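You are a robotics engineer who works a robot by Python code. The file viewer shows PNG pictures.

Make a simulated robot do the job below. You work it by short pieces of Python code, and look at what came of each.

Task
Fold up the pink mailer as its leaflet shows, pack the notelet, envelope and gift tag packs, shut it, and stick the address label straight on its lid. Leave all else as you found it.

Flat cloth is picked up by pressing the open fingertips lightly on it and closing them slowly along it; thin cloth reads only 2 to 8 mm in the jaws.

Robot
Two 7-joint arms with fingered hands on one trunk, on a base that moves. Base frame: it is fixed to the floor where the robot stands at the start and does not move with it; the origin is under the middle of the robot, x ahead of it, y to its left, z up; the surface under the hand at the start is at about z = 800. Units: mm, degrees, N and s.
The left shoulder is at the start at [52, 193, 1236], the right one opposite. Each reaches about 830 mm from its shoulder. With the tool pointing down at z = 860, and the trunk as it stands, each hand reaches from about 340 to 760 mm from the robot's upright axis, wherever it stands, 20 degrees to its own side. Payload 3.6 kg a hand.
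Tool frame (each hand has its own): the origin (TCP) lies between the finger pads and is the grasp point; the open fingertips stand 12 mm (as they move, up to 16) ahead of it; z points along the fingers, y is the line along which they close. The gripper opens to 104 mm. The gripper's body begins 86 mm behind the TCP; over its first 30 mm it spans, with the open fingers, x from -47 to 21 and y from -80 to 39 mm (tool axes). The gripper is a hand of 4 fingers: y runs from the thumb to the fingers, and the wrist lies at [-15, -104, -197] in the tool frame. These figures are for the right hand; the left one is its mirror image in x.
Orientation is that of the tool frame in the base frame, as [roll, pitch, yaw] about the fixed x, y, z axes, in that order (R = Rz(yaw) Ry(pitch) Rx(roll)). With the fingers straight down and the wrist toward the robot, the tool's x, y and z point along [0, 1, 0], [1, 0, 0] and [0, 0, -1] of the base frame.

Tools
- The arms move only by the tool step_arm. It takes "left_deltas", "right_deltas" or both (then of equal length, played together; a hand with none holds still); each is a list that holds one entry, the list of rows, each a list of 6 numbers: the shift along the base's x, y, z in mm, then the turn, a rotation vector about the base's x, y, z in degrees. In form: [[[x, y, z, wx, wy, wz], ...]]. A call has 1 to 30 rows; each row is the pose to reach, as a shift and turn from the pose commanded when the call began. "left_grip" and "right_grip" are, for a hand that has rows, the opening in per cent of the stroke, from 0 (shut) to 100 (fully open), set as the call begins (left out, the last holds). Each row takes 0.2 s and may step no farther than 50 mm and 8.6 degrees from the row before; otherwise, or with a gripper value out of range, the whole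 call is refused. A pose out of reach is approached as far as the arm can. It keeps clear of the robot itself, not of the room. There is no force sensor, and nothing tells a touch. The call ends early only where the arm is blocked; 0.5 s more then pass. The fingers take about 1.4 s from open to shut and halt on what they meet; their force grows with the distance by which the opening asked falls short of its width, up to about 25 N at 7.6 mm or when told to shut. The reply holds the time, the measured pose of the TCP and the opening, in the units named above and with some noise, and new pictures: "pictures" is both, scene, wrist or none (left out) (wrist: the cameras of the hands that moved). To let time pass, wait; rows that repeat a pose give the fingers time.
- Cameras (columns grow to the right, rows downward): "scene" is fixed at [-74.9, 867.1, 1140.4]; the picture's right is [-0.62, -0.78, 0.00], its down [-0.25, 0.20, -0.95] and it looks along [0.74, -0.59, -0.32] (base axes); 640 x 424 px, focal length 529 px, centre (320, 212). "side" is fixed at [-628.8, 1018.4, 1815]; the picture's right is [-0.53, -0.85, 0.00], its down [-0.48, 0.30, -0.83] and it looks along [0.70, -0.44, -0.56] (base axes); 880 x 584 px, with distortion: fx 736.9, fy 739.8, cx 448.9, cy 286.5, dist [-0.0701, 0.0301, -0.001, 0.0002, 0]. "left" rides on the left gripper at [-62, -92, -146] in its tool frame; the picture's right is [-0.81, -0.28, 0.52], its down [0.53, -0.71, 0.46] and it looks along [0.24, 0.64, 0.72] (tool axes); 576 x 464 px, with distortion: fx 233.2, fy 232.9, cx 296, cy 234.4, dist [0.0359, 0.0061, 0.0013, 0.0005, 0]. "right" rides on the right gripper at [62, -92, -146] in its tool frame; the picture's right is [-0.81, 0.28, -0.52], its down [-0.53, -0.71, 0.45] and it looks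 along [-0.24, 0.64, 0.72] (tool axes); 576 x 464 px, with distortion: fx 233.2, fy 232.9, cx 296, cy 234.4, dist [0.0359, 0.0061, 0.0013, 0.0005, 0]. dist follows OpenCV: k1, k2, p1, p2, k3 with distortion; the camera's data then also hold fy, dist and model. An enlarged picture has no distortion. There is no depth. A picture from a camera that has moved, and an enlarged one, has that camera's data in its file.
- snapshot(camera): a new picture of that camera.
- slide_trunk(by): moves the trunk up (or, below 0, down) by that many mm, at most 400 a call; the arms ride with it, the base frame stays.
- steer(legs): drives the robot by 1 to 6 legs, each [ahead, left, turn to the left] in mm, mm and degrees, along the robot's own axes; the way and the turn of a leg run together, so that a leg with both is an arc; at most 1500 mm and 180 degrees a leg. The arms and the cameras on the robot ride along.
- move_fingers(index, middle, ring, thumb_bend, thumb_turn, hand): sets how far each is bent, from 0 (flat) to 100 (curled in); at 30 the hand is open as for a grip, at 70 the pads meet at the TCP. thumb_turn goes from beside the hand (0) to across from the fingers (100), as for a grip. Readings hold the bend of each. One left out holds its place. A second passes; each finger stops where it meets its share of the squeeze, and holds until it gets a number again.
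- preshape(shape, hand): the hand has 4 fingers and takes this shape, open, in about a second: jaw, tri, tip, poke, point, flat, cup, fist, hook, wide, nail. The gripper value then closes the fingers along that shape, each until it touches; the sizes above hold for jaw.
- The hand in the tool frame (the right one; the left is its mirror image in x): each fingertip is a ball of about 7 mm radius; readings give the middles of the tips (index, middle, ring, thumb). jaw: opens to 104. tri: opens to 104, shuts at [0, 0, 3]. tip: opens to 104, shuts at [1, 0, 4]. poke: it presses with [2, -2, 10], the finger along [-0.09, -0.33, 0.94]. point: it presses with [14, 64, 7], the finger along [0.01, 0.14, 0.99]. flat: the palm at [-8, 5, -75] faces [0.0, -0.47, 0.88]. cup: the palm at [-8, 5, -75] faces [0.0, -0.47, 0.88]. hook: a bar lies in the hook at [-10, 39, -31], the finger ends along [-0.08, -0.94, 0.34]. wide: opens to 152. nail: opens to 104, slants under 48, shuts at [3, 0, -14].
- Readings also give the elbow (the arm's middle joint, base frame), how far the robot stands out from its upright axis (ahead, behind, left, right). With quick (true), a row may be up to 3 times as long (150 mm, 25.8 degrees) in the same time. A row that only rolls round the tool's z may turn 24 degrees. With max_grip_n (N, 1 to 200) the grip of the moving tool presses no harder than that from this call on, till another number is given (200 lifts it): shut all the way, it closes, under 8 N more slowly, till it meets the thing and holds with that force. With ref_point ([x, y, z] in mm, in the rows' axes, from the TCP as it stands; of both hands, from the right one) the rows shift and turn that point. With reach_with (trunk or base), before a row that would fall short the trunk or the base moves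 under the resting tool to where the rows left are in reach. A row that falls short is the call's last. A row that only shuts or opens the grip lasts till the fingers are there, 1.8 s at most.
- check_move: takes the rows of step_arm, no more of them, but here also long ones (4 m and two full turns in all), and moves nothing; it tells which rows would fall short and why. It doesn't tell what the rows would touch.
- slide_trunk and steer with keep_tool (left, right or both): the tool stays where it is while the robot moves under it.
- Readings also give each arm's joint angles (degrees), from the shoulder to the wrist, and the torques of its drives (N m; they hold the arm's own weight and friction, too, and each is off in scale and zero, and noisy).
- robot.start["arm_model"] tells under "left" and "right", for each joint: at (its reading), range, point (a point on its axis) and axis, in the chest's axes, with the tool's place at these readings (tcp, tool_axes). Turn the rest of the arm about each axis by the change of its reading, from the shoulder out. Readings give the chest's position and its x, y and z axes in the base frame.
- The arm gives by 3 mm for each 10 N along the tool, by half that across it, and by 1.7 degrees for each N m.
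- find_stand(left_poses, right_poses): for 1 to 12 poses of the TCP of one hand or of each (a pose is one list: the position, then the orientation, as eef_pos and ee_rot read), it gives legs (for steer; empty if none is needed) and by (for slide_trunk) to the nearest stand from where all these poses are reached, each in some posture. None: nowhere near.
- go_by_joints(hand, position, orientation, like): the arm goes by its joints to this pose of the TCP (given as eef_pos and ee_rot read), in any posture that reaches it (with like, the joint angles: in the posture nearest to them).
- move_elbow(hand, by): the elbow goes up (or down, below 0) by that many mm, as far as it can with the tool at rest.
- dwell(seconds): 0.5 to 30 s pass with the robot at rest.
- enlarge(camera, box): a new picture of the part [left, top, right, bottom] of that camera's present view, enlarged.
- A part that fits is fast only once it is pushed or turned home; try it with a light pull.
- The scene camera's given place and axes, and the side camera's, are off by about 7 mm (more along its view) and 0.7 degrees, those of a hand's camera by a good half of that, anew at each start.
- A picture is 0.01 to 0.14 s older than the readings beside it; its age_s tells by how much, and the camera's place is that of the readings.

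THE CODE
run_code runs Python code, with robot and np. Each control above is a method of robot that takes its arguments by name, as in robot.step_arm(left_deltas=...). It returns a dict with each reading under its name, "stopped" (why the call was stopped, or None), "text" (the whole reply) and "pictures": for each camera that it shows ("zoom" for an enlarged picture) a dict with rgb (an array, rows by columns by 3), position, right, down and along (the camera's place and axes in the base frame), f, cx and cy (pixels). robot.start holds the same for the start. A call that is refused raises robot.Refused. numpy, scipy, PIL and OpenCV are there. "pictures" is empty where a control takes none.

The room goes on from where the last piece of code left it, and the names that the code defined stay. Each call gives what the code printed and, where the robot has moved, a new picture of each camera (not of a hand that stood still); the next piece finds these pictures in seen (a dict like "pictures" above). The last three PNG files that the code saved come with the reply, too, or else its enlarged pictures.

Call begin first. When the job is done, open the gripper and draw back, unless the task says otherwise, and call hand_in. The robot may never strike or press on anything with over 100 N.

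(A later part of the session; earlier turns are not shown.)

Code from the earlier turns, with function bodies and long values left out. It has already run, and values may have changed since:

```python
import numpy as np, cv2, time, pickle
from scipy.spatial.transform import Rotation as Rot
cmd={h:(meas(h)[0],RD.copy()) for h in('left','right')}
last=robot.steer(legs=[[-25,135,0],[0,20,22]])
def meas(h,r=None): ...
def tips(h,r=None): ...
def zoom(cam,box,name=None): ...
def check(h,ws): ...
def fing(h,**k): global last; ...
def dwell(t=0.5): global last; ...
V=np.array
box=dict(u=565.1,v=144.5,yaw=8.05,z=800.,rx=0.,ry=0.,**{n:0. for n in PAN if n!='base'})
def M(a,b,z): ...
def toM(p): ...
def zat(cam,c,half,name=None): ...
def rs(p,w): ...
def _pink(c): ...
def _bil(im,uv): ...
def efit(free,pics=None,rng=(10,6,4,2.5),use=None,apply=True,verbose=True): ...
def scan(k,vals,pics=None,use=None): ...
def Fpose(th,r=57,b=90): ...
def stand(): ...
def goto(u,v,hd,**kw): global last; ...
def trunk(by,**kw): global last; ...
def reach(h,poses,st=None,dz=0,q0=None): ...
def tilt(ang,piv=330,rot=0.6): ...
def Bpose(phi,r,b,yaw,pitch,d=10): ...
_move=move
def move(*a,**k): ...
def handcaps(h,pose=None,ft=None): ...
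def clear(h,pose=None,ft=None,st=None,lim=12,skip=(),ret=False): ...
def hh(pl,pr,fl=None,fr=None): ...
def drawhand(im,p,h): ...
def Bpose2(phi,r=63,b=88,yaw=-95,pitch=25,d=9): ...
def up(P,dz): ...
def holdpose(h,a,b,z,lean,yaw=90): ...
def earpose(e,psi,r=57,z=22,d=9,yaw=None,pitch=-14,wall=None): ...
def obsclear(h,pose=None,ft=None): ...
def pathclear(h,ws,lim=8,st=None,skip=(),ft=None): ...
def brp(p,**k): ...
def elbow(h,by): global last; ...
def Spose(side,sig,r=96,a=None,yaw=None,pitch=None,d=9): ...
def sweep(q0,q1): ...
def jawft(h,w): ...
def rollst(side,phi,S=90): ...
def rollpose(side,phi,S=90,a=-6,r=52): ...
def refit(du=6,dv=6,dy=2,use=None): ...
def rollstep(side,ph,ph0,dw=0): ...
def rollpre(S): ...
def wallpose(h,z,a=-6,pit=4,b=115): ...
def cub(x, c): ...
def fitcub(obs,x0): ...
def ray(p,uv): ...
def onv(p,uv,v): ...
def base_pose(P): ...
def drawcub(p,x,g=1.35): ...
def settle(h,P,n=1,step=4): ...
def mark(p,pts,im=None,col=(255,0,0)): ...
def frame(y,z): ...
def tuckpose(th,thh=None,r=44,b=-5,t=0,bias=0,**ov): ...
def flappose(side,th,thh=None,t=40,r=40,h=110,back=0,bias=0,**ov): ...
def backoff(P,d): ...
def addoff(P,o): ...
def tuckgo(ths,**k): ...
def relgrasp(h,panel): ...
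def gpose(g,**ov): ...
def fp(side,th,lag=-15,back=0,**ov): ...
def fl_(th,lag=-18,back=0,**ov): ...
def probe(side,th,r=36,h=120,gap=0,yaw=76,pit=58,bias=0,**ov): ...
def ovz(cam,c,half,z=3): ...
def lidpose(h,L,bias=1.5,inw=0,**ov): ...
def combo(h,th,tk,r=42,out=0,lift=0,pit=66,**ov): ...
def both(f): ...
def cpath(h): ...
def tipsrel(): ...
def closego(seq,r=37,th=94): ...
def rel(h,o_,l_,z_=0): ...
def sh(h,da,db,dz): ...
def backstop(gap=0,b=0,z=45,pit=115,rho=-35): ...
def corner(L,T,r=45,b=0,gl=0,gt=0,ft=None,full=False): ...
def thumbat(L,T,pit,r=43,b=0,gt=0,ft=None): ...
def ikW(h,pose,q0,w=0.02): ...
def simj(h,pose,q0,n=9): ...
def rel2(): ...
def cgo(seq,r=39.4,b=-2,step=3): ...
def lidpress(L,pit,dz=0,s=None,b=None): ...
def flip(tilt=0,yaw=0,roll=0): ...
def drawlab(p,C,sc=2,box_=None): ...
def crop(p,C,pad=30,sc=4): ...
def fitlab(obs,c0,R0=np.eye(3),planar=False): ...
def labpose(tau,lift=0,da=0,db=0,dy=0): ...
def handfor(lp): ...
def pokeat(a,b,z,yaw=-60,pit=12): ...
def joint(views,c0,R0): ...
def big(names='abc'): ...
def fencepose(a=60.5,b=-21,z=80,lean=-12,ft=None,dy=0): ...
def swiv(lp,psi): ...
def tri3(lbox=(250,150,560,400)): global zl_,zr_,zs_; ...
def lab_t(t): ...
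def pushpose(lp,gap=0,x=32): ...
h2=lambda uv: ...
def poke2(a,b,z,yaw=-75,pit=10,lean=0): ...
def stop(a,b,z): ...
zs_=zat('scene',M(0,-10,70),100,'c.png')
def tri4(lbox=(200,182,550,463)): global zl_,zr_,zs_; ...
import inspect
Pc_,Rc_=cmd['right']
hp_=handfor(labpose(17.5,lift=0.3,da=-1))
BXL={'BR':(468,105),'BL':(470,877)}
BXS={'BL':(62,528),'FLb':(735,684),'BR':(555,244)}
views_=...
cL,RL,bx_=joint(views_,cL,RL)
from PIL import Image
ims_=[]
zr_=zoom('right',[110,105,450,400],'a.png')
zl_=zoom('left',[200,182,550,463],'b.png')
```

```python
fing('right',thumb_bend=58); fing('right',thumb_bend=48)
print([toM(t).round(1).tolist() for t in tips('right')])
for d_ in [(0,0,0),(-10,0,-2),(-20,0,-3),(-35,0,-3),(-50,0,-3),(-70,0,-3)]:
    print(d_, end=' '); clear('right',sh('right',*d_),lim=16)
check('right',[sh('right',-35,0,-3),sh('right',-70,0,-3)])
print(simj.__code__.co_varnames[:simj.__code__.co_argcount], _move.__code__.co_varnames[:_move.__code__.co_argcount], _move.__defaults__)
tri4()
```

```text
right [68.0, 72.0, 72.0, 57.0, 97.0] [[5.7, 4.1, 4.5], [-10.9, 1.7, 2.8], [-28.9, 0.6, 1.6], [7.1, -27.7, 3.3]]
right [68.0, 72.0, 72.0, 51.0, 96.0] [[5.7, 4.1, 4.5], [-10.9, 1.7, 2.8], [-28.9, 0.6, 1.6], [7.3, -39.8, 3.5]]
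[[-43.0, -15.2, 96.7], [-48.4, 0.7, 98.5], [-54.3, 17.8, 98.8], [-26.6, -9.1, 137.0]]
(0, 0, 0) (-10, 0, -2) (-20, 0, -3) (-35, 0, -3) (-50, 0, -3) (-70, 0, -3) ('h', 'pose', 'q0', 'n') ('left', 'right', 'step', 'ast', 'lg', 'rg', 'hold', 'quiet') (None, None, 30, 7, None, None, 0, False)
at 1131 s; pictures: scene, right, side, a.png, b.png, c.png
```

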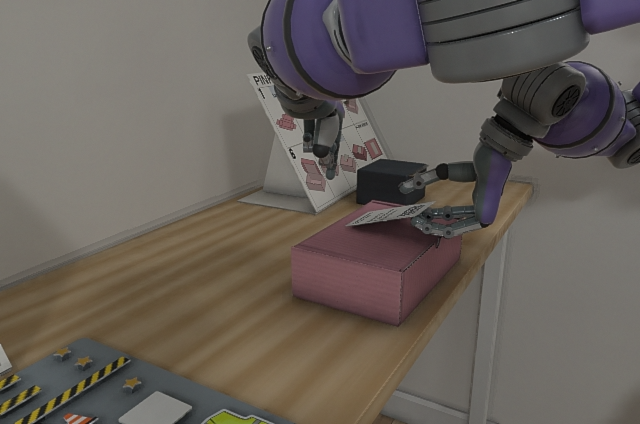

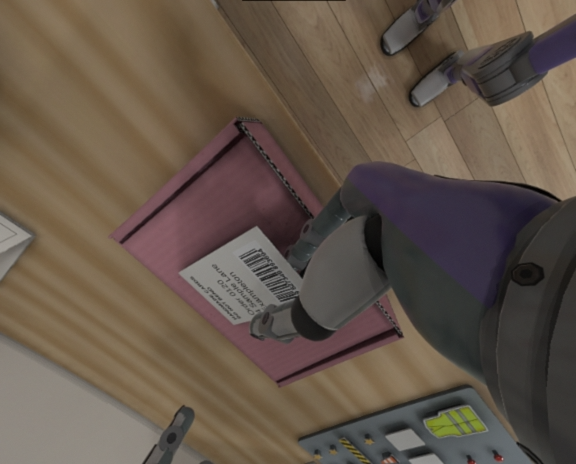

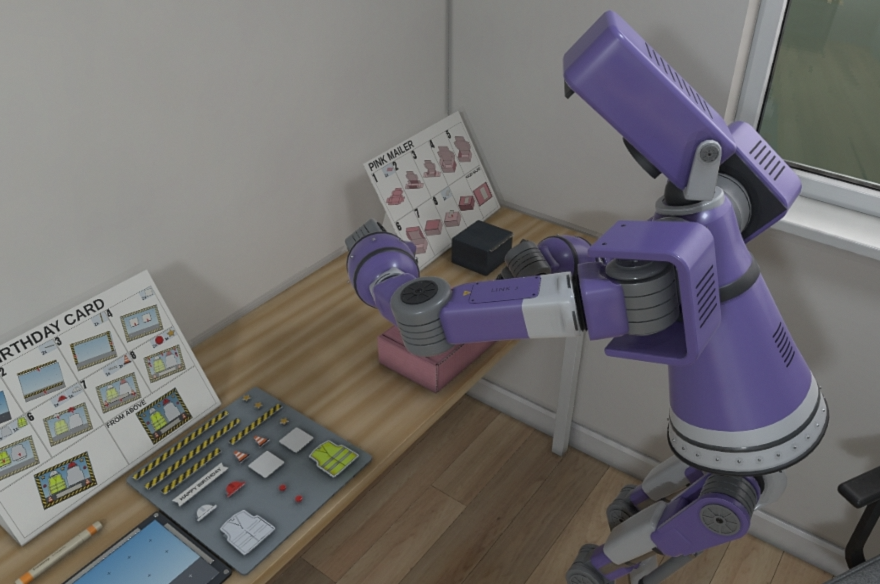

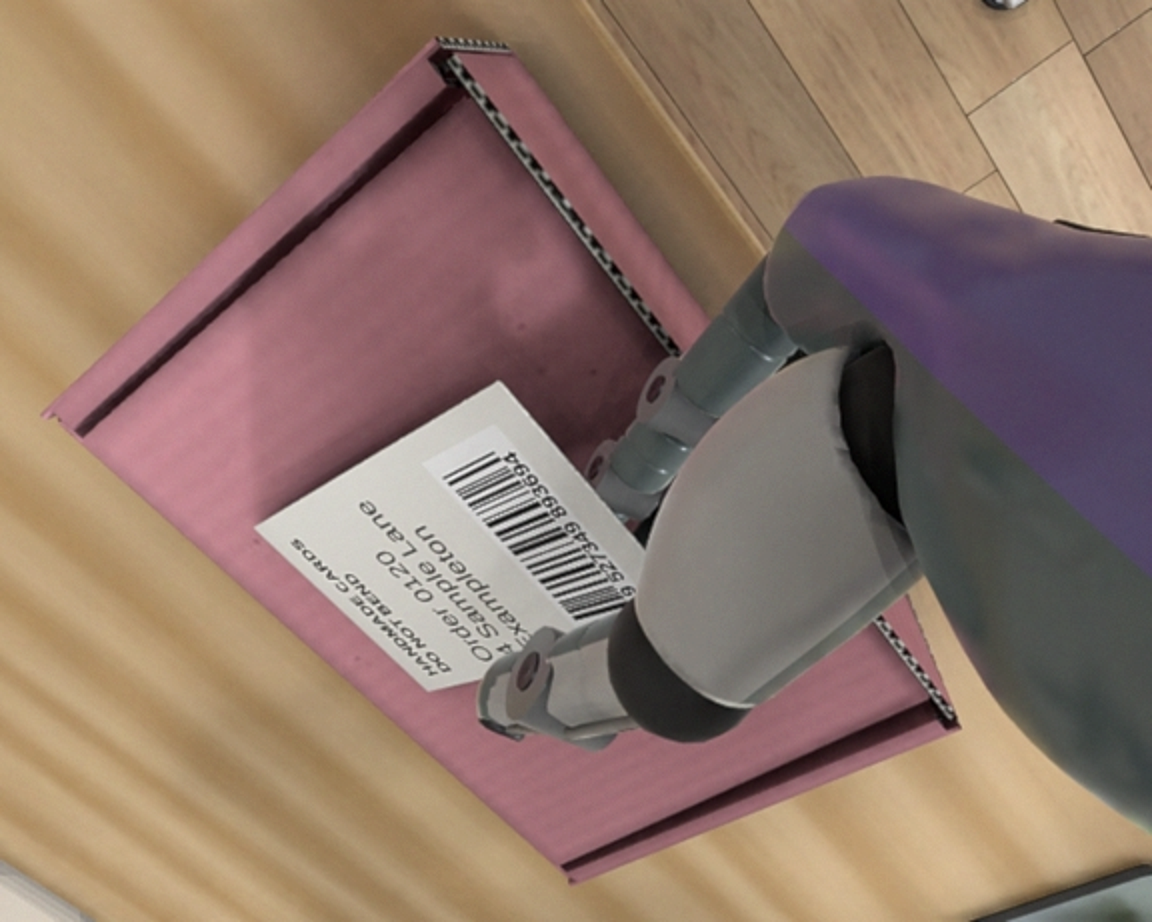

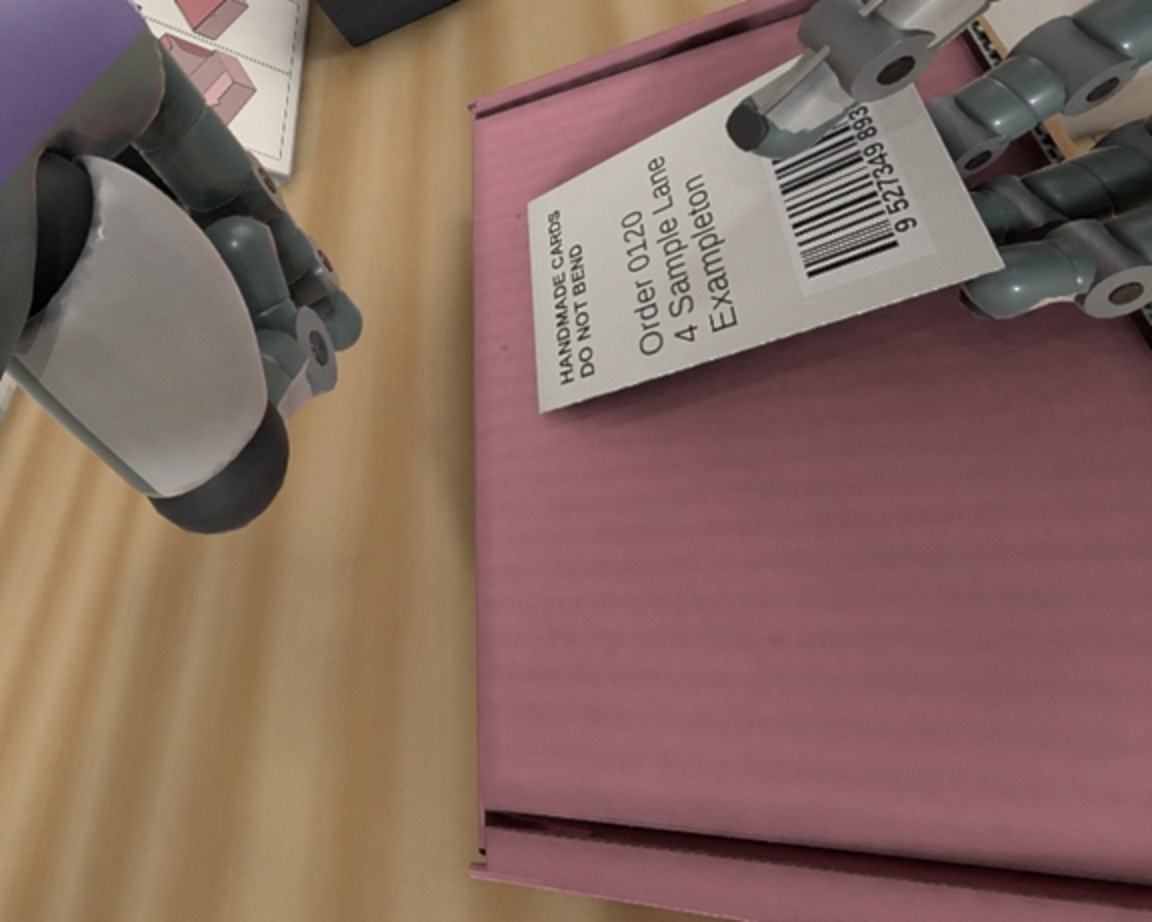

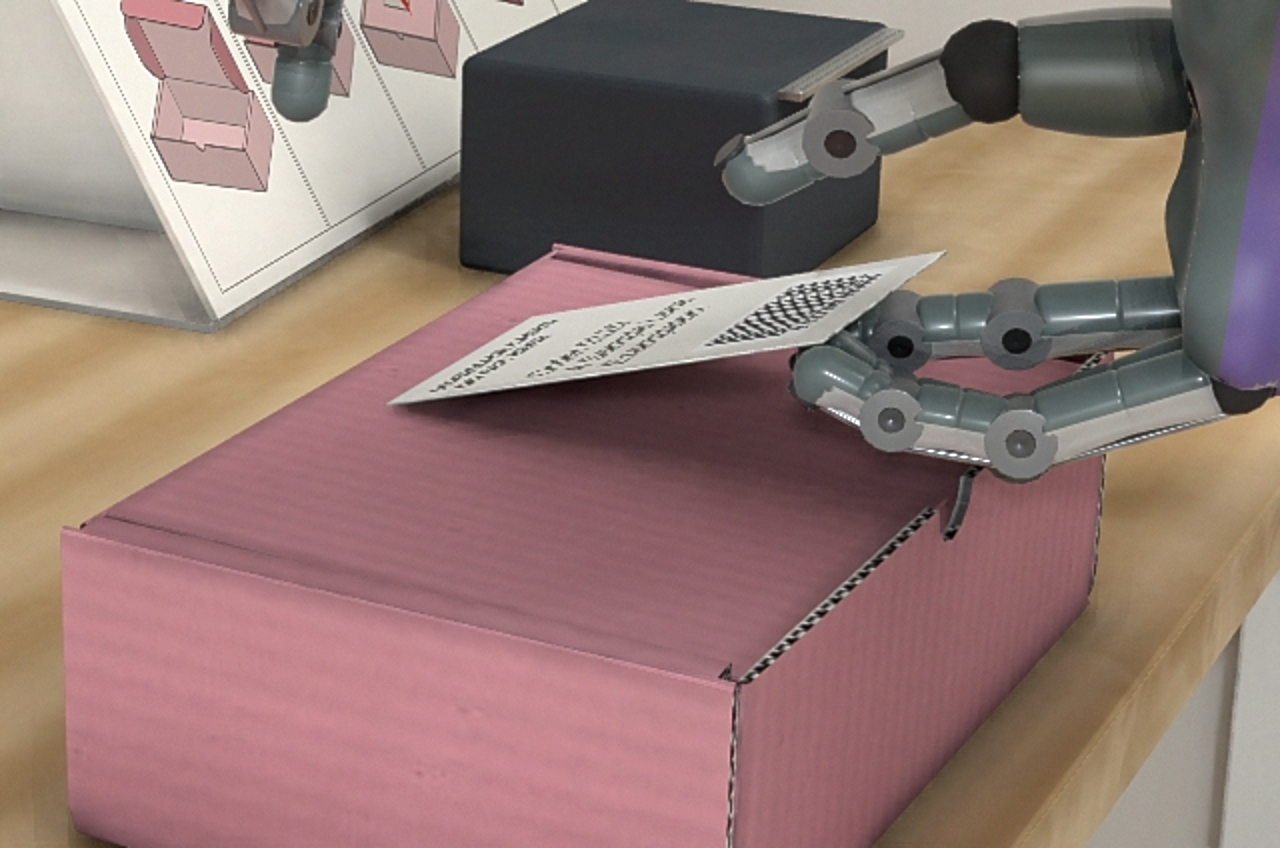

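```python
for d_ in [(0,0,0),(-10,0,-2),(-20,0,-3),(-35,0,-3),(-50,0,-3),(-70,0,-3)]:
    print(d_, clear('right',sh('right',*d_),lim=16))
print(check('right',[sh('right',-25,0,-2),sh('right',-50,0,-2)]))
print(check('right',[sh('right',-35,0,-3),sh('right',-70,0,-3)]))
print(simj('right',sh('right',-50,0,-2)))
print(last['right_joint angles'], last['stands out'])
```

```text
(0, 0, 0) F-m2:13 F-m1:14 Lid-m2:15
(-10, 0, -2) F-m2:12 F-m3:14 Lid-m2:14 F-i2:15 F-i3:15 Lid-m3:15 Lid-i3:16 Tuck-m2:16
(-20, 0, -3) F-m2:13 F-m3:13 F-i3:14 F-i2:14 Lid-i3:15 Lid-m3:15 Lid-m2:15 F-r3:16
(-35, 0, -3) F-i3:14 Lid-i3:15 F-m3:16
(-50, 0, -3) 
(-70, 0, -3) 
every row is in reach
right fingertips at the last pose, as now bent (base frame): [[354.0, 314.0, 894.0], [343.0, 326.0, 896.0], [332.0, 340.0, 897.0], [367.0, 325.0, 934.0]]
every row is in reach
right fingertips at the last pose, as now bent (base frame): [[336.0, 307.0, 893.0], [324.0, 319.0, 895.0], [313.0, 333.0, 896.0], [349.0, 318.0, 933.0]]
Traceback (most recent call last):
  File "code246", line 5, in <module>
    print(simj('right',sh('right',-50,0,-2)))
          ~~~~^^^^^^^^^^^^^^^^^^^^^^^^^^^^^^
TypeError: simj() missing 1 required positional argument: 'q0'
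at 1131 s; pictures: scene, side
```

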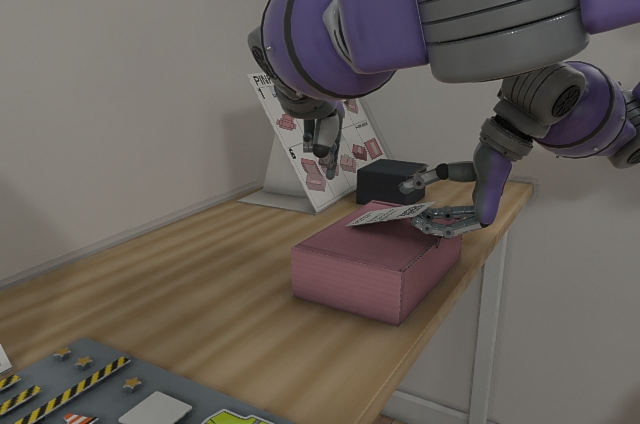

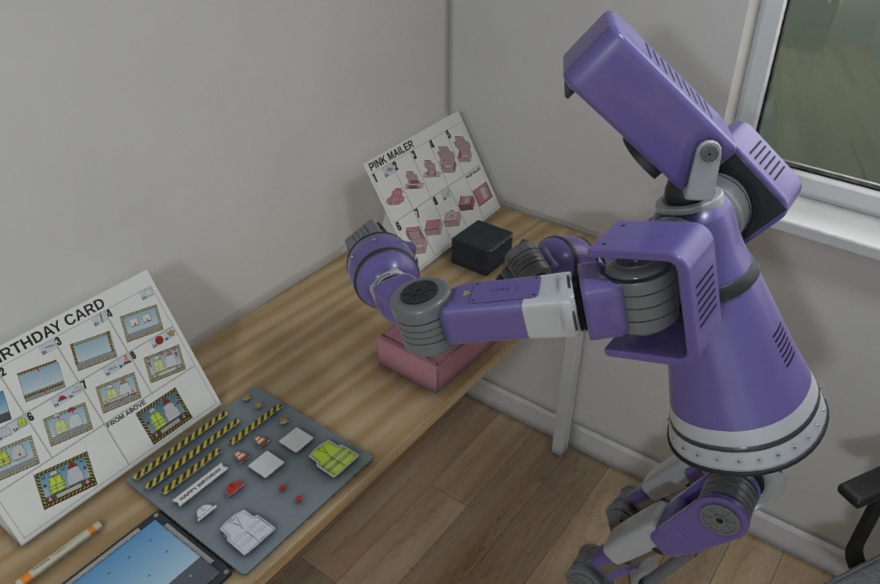

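```python
move(right=[sh('right',-49,0,-3),sh('right',-65,0,-3)],step=50,hold=3)
dwell(1.5)
tri4()
```

```text
right at [426.5 162.5 900.7] err [-1.1  1.   2.4] [-0.  0. -0.] w 29.0 J [  50   18  -67  124    9 -104 -124]
at 1134 s; pictures: scene, right, side, a.png, b.png, c.png
```

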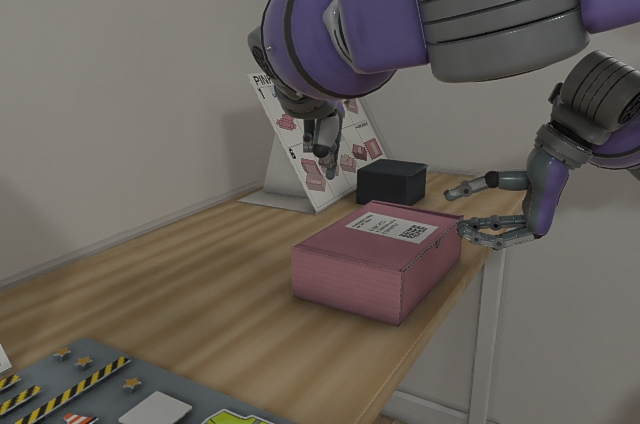

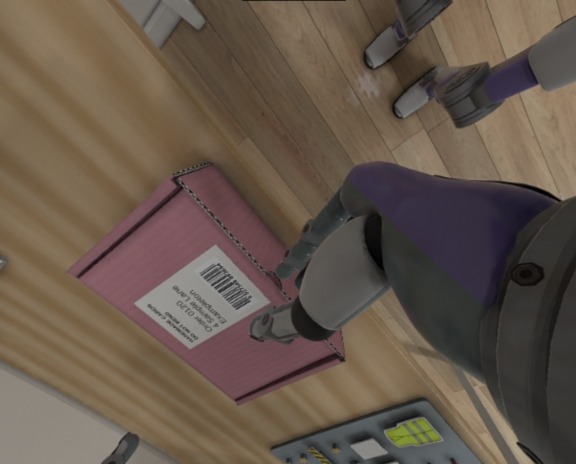

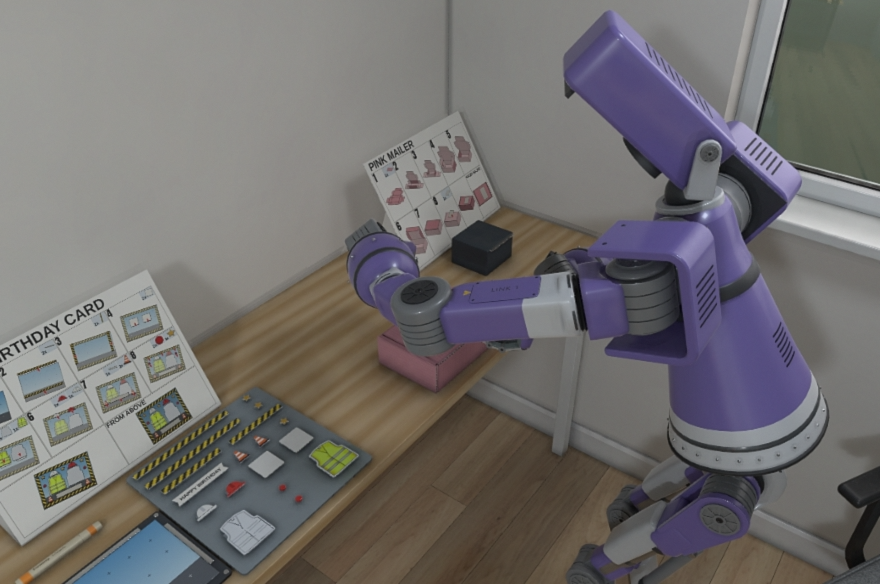

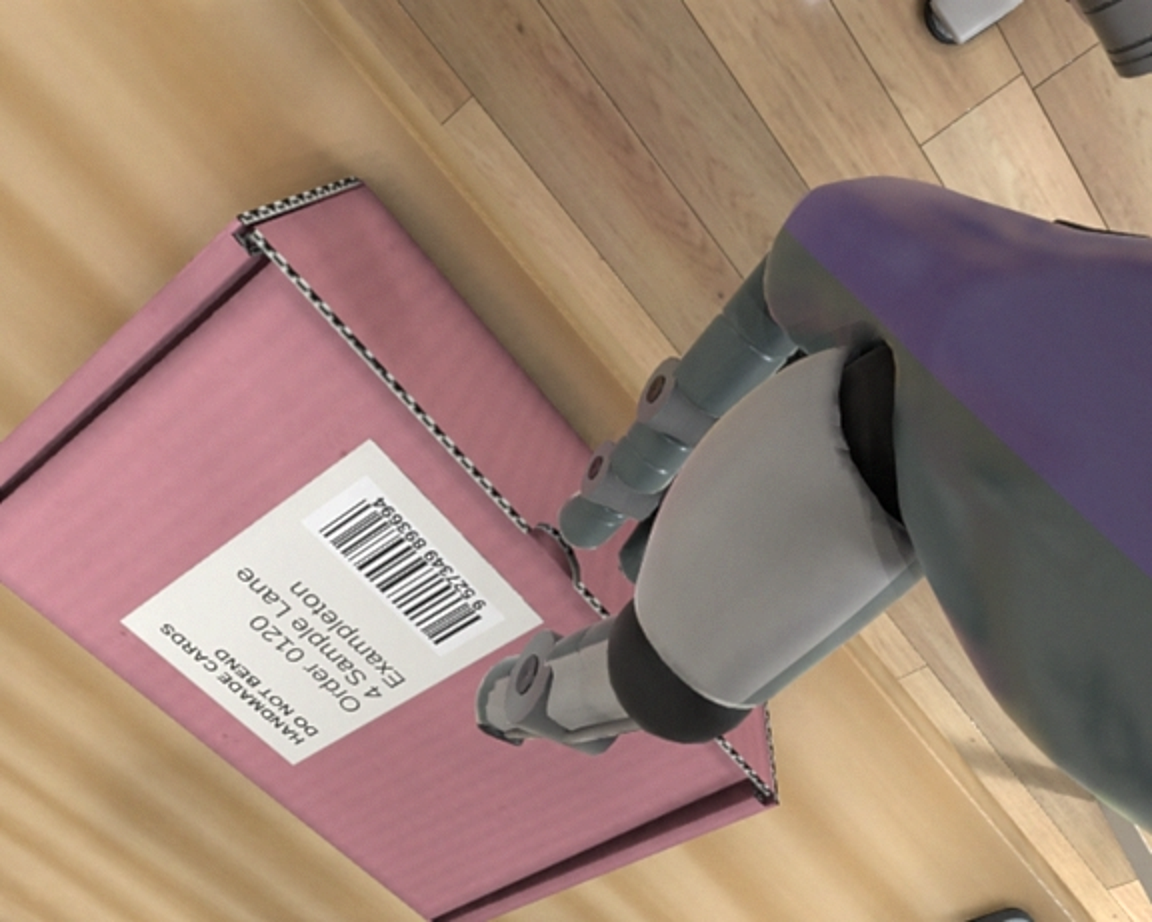

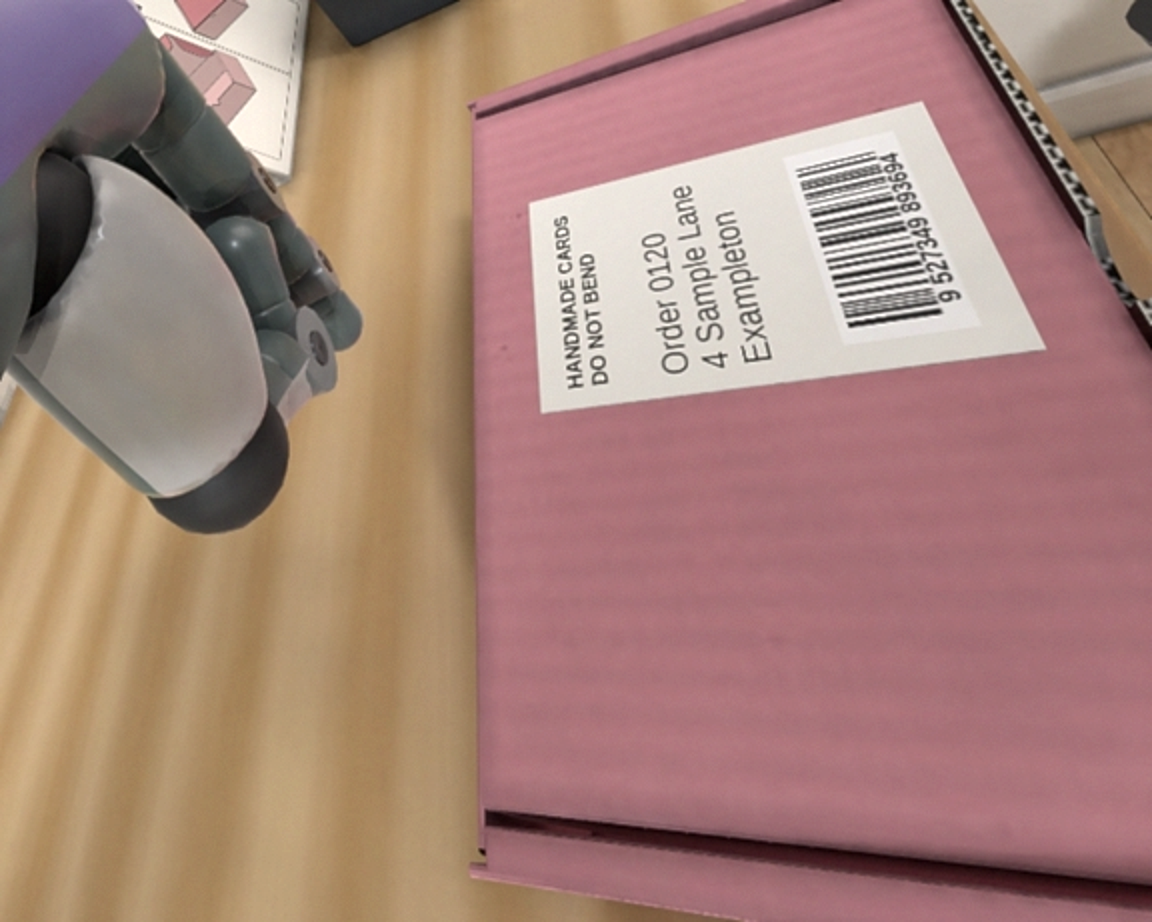

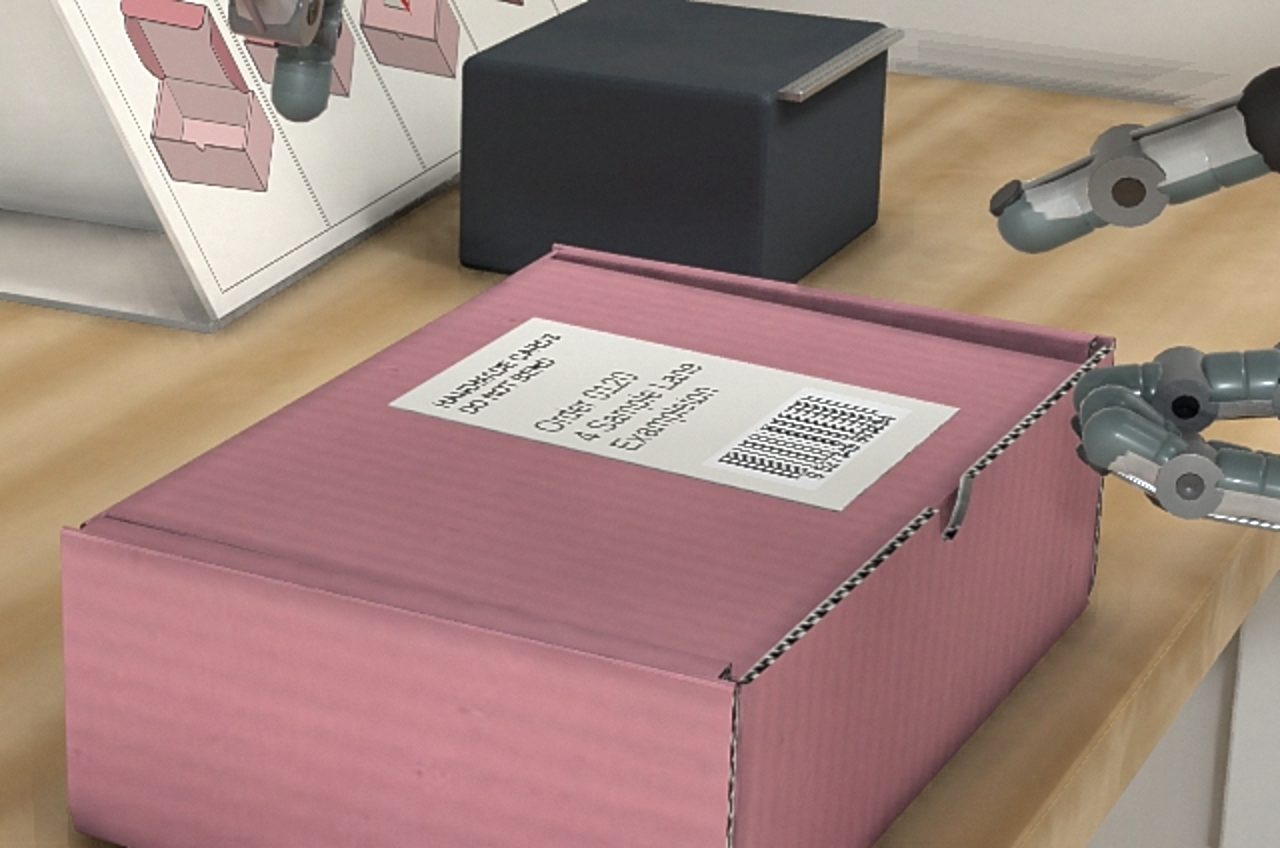

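```python
views_=[(zr_,2,{'NR':(369,438),'FR':(120,622),'FL':(296,765),'NL':(544,622),'FRb':(238,216),'FLb':(780,803)}),
(zl_,2,{'FL':(541,413),'FR':(528,202),'NR':(922,101),'NL':(1046,349),**BXL}),
(zs_,2,{'FL':(387,405),'FR':(532,316),'NR':(961,408),'NL':(842,511),**BXS,'FRb':(1116,338)})]
cL,RL,bx_=joint(views_,*labpose(0))
print(bx_)
zoom('side',[420,170,510,250],'a.png'); zoom('scene',[290,120,395,200],'b.png')
```

```text
res mm [-0.  -0.   0.1 -0.  -0.5 -0.1  0.1 -0.5 -0.1  0.4  0.1  0.2 -0.   0.2  0.1  0.5 -0.1  0.   0.3 -0.  -0.3 -0.5  0.1 -0.2  0.  -0.2  0.3 -0.1 -0.1
 -0.2 -0.5 -0.1 -0.   0.1  0.1  0.7  0.1  0.1 -0.   0.1]
box d [-0.7  1.   0.1 -0.1 -1.1  0.6] cams [ 0.  -0.1  0.1 -0.3  0.7  0.2  0.3 -0.  -0.1  0.7 -0.5 -0.2  0.   0.1 -0.  -0.2 -0.1  0.6]
{'FL': [55.0, 17.0, 74.2], 'FR': [54.6, -59.0, 74.5], 'NR': [-59.4, -58.4, 71.0], 'NL': [-59.0, 17.6, 70.7]} rpy [-0.2 -1.7 -0.3]
{'u': 537.8461303942921, 'v': 168.53677705131565, 'yaw': -2.0861587222625446}
at 1134 s; pictures: a.png, b.png
```

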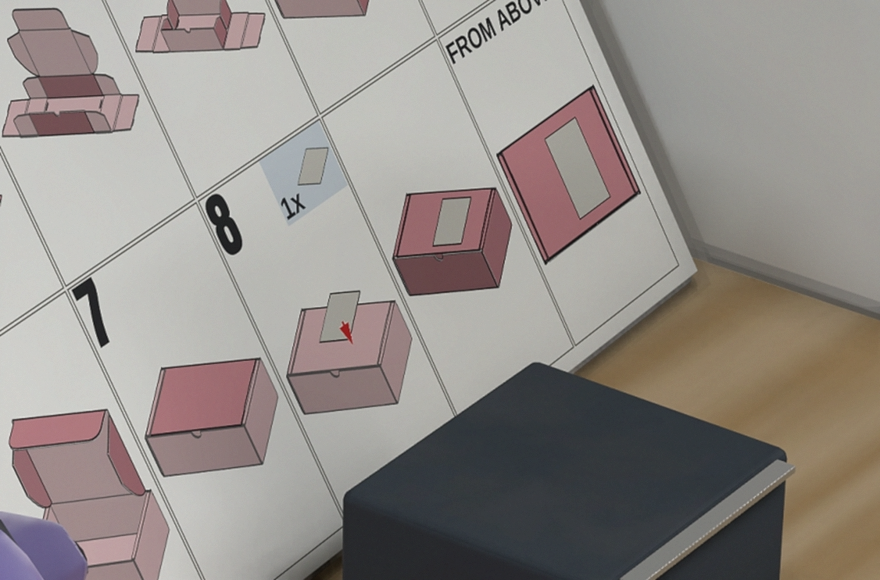

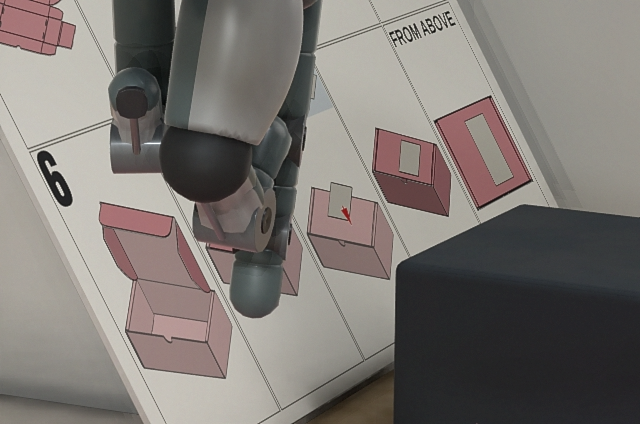

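```python
box.update(bx_)
pts_=[(-2,-21),(38,2),(38,-44),(-42,-44),(-42,2)]
for a_,b_ in pts_:
    p_=poke2(a_,b_,77,-70,10,0)
    print((a_,b_),check('left',[poke2(a_,b_,110,-70,10,0),p_]).split('\n')[0],'| hh',hh(p_,cmd['right']),'|',clear('left',p_,lim=20))
```

```text
(-2, -21) every row is in reach | hh ('t1', 't3', 59) | Lid-i3:-2 Lid-i2:19
(38, 2) every row is in reach | hh ('t1', 't3', 105) | Lid-i3:-3 Lid-i2:18
(38, -44) every row is in reach | hh ('cam', 't2', 71) | Lid-i3:-3 Lid-i2:18
(-42, -44) every row is in reach | hh ('t1', 't3', 13) | Lid-i3:-2 Lid-i2:19
(-42, 2) every row is in reach | hh ('i1', 't3', 33) | Lid-i3:-1 Lid-i2:19
at 1134 s; pictures: scene, side
```

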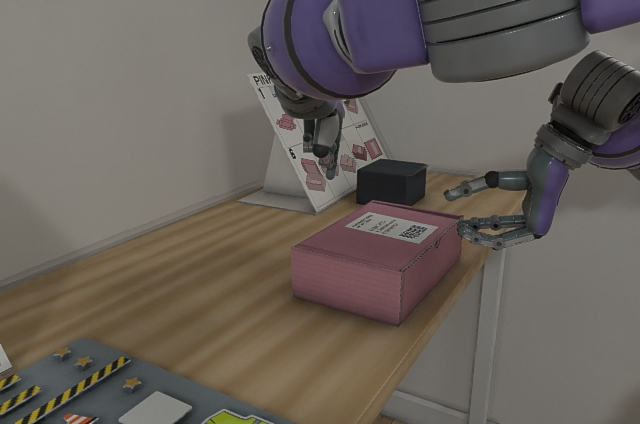

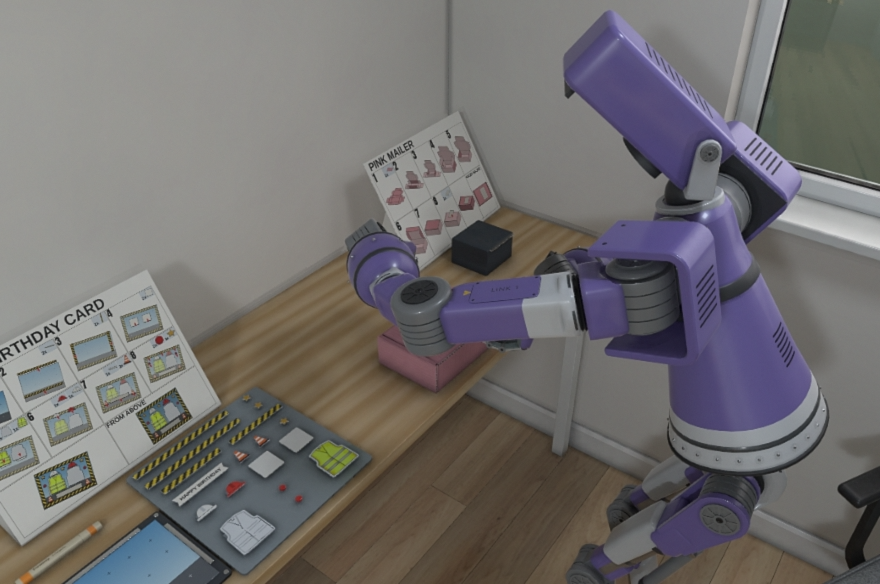

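```python
pr_=sh('right',-10,-90,15)
print(check('right',[pr_]).split('\n')[0], [hh(poke2(a_,b_,77,-70,10,0),pr_) for a_,b_ in pts_])
move(right=[pr_],step=20)
move(left=[poke2(-2,-21,110,-70,10,0)],step=20)
move(left=[poke2(-2,-21,90,-70,10,0)],step=8,hold=1)
T0_=V(last['left_joint torques']); print(toM(tips('left')[0]).round(1),T0_)
for z_ in [85,82,80,78]:
    move(left=[poke2(-2,-21,z_,-70,10,0)],step=1.5,hold=2,quiet=True)
    print(z_,toM(tips('left')[0]).round(1),(meas('left')[0]-cmd['left'][0]).round(1),last['left_bend'],(V(last['left_joint torques'])-T0_).round(1))
zs_=zat('scene',M(0,-10,70),100,'c.png'); zr_=zoom('right',[30,150,400,460],'a.png'); big()
```

```text
every row is in reach [('palm', 't3', 97), ('palm', 't3', 143), ('palm', 't3', 124), ('palm', 't3', 51), ('palm', 't3', 84)]
right at [413.2  70.7 914. ] err [-1.1 -1.3  0.7] [0.1 0.1 0.2] w 29.0 J [  46   35  -60  138   15 -100 -126]
left at [538.4 151.9 912.2] err [ 1.   1.5 -0.3] [ 0.3 -0.1  0.4] w 0.1 J [ 90  36 -88  90  94 -36 -28]
left at [539.1 151.2 891.5] err [ 1.7  0.8 -1. ] [ 0.2 -0.   0.3] w 0.1 J [ 89  35 -89  88  95 -34 -31]
[ -0.3 -20.1  89. ] [14.6 -0.   7.2  2.4  0.3  0.7  0.1]
85 [ -1.1 -19.8  85. ] [ 1.   1.1 -0. ] [71.0, 93.0, 95.0, 100.0, 100.0] [ 0.6  0.3  0.   0.1 -0.  -0.1 -0. ]
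82 [  0.5 -19.   79.7] [ 1.   0.4 -2.3] [71.0, 93.0, 95.0, 100.0, 100.0] [ 0.3  0.5 -0.2 -0.2 -0.  -0.1 -0. ]
80 [ -2.9 -16.4  78.9] [ 0.2  1.1 -1.5] [71.0, 93.0, 95.0, 100.0, 100.0] [-0.4  1.  -1.2 -0.1 -0.2 -0.3 -0.1]
78 [ -1.1 -18.8  78.2] [0.3 1.  0.8] [71.0, 93.0, 95.0, 100.0, 100.0] [-1.7  0.3 -2.  -0.6 -0.2 -0.2 -0.1]
at 1142 s; pictures: scene, right, left, side, a.png, b.png, c.png
```

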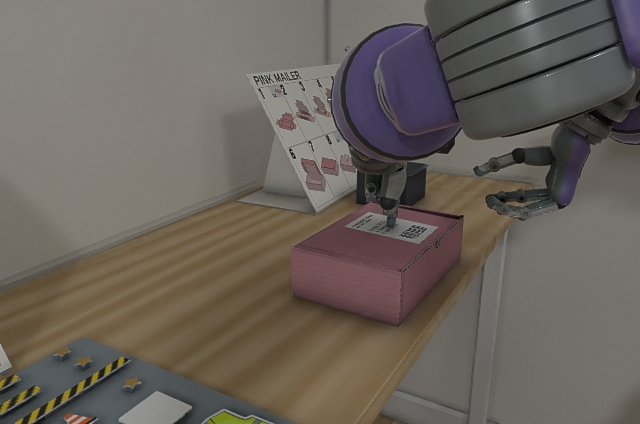

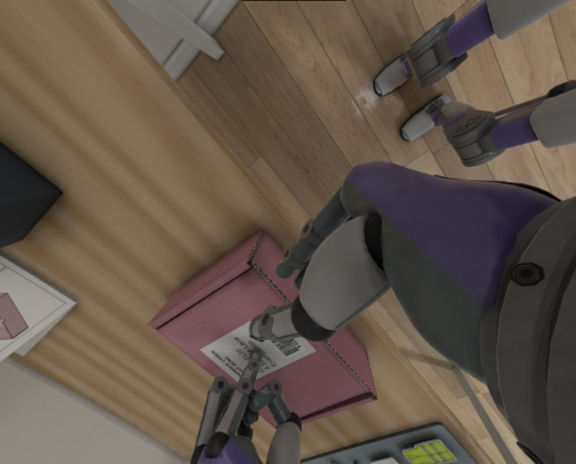

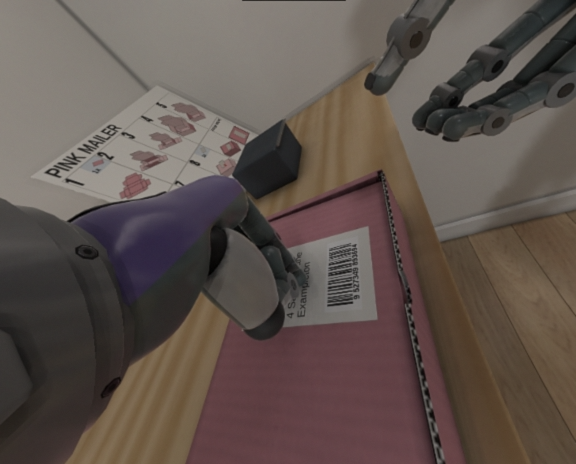

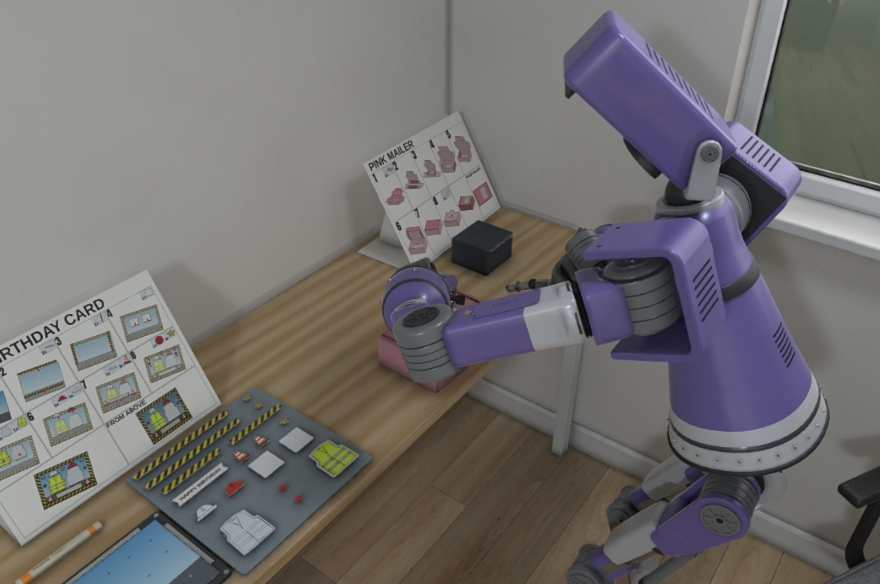

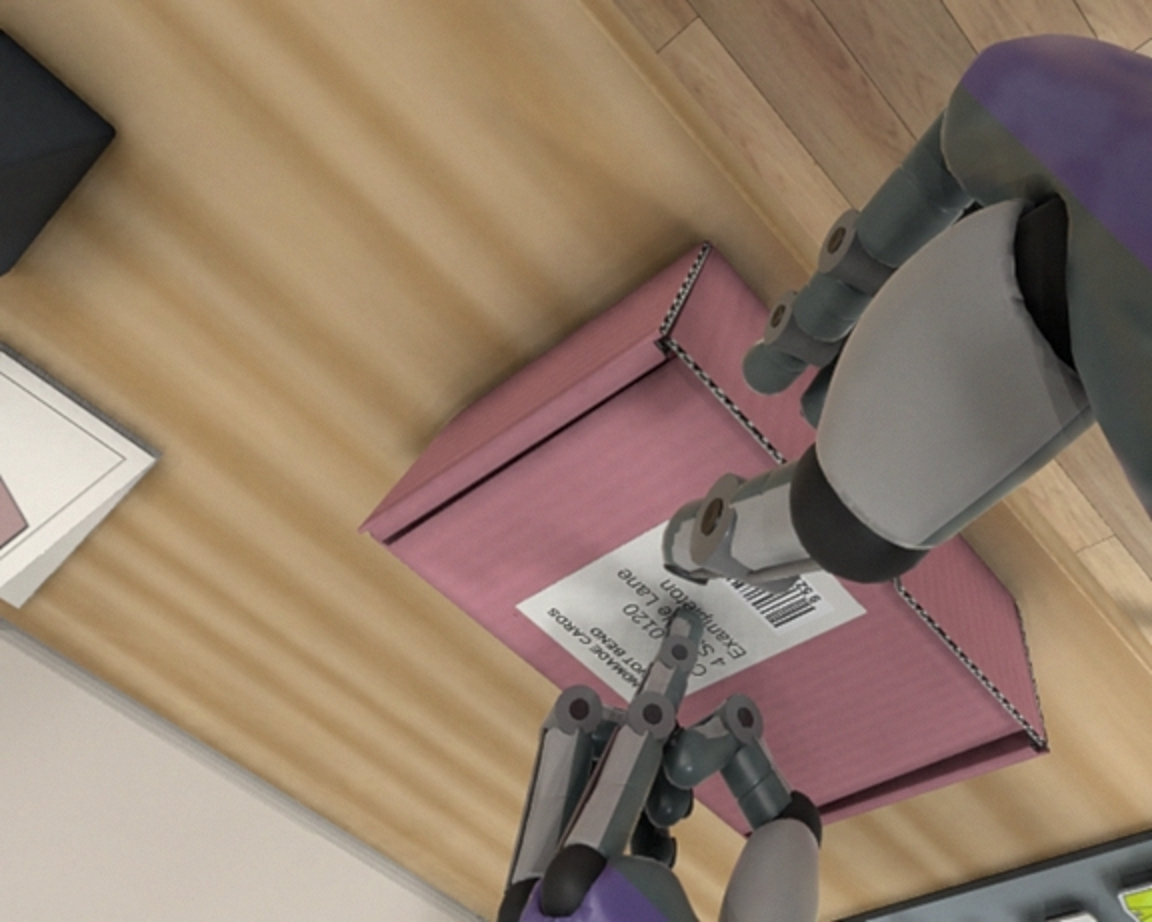

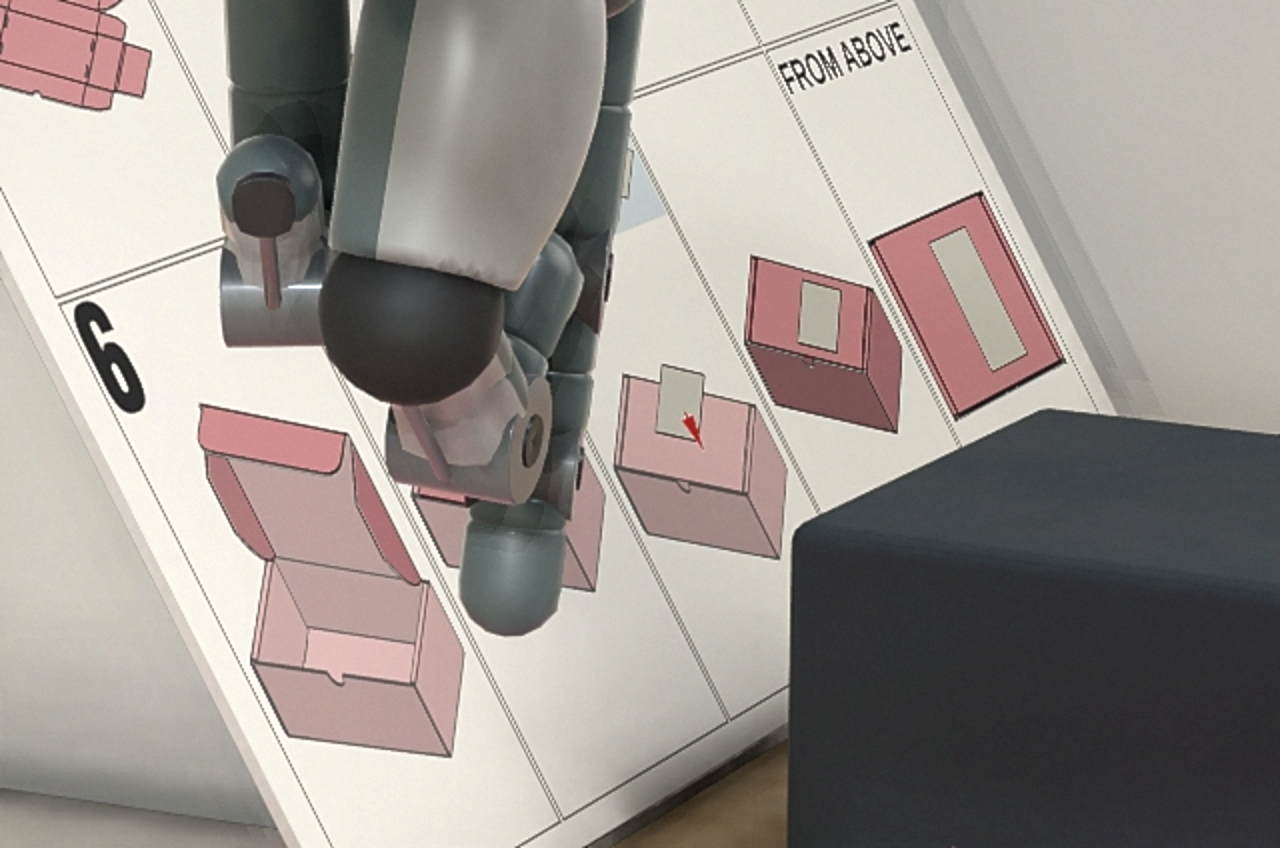

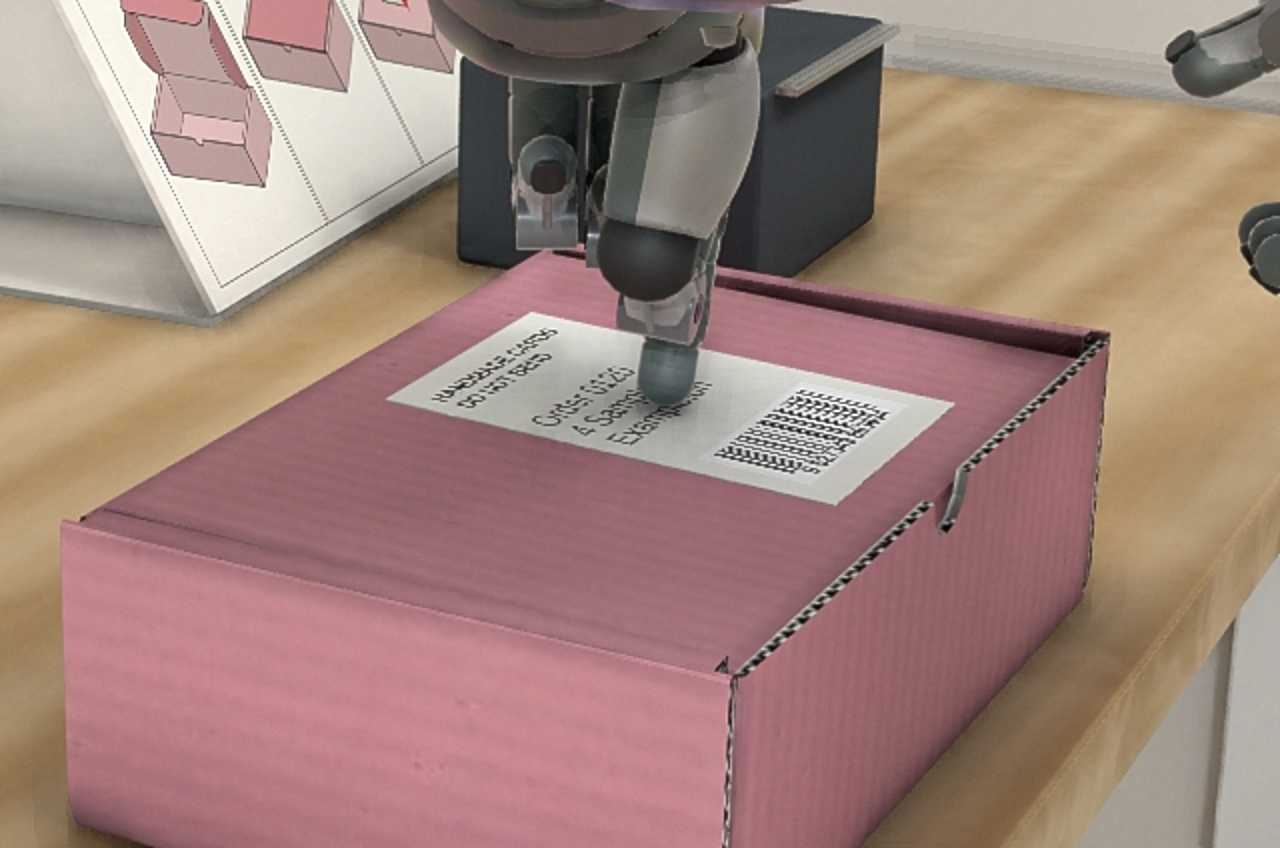

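```python
move(left=[poke2(-2,-21,76,-70,10,0)],step=1,hold=8,quiet=True)
print(toM(tips('left')[0]).round(1),last['left_bend'],(V(last['left_joint torques'])-T0_).round(1))
move(left=[poke2(-2,-21,95,-70,10,0)],step=4,quiet=True)
def presslab(a_,b_,d=5.5):
    zc=82+(a_+2)*0.03
    move(left=[poke2(a_,b_,95,-70,10,0)],step=15,quiet=True)
    move(left=[poke2(a_,b_,zc+4,-70,10,0)],step=4,hold=1,quiet=True); T0=V(last['left_joint torques'])
    move(left=[poke2(a_,b_,zc-d,-70,10,0)],step=1.5,hold=6,quiet=True)
    print((a_,b_),toM(tips('left')[0]).round(1),last['left_bend'][0],(V(last['left_joint torques'])-T0).round(1))
    move(left=[poke2(a_,b_,95,-70,10,0)],step=4,quiet=True)
presslab(38,2); presslab(38,-45)
zs_=zat('scene',M(0,-10,70),100,'c.png'); zr_=zoom('right',[30,150,400,460],'a.png'); zl_=zoom('left',[220,130,520,440],'b.png'); big()
```

```text
[ -2.1 -19.3  80.5] [71.0, 93.0, 95.0, 100.0, 100.0] [-3.6  1.3 -3.3 -1.3 -0.7 -0.8 -0.2]
(38, 2) [38.2  5.9 81.4] 71.0 [-3.1  0.4 -3.3 -0.3 -0.5 -0.4 -0.1]
(38, -45) [ 38.8 -42.9  79.8] 71.0 [-3.6  1.8 -3.1 -1.9 -0.8 -0.6 -0.2]
at 1158 s; pictures: scene, left, side, a.png, b.png, c.png
```

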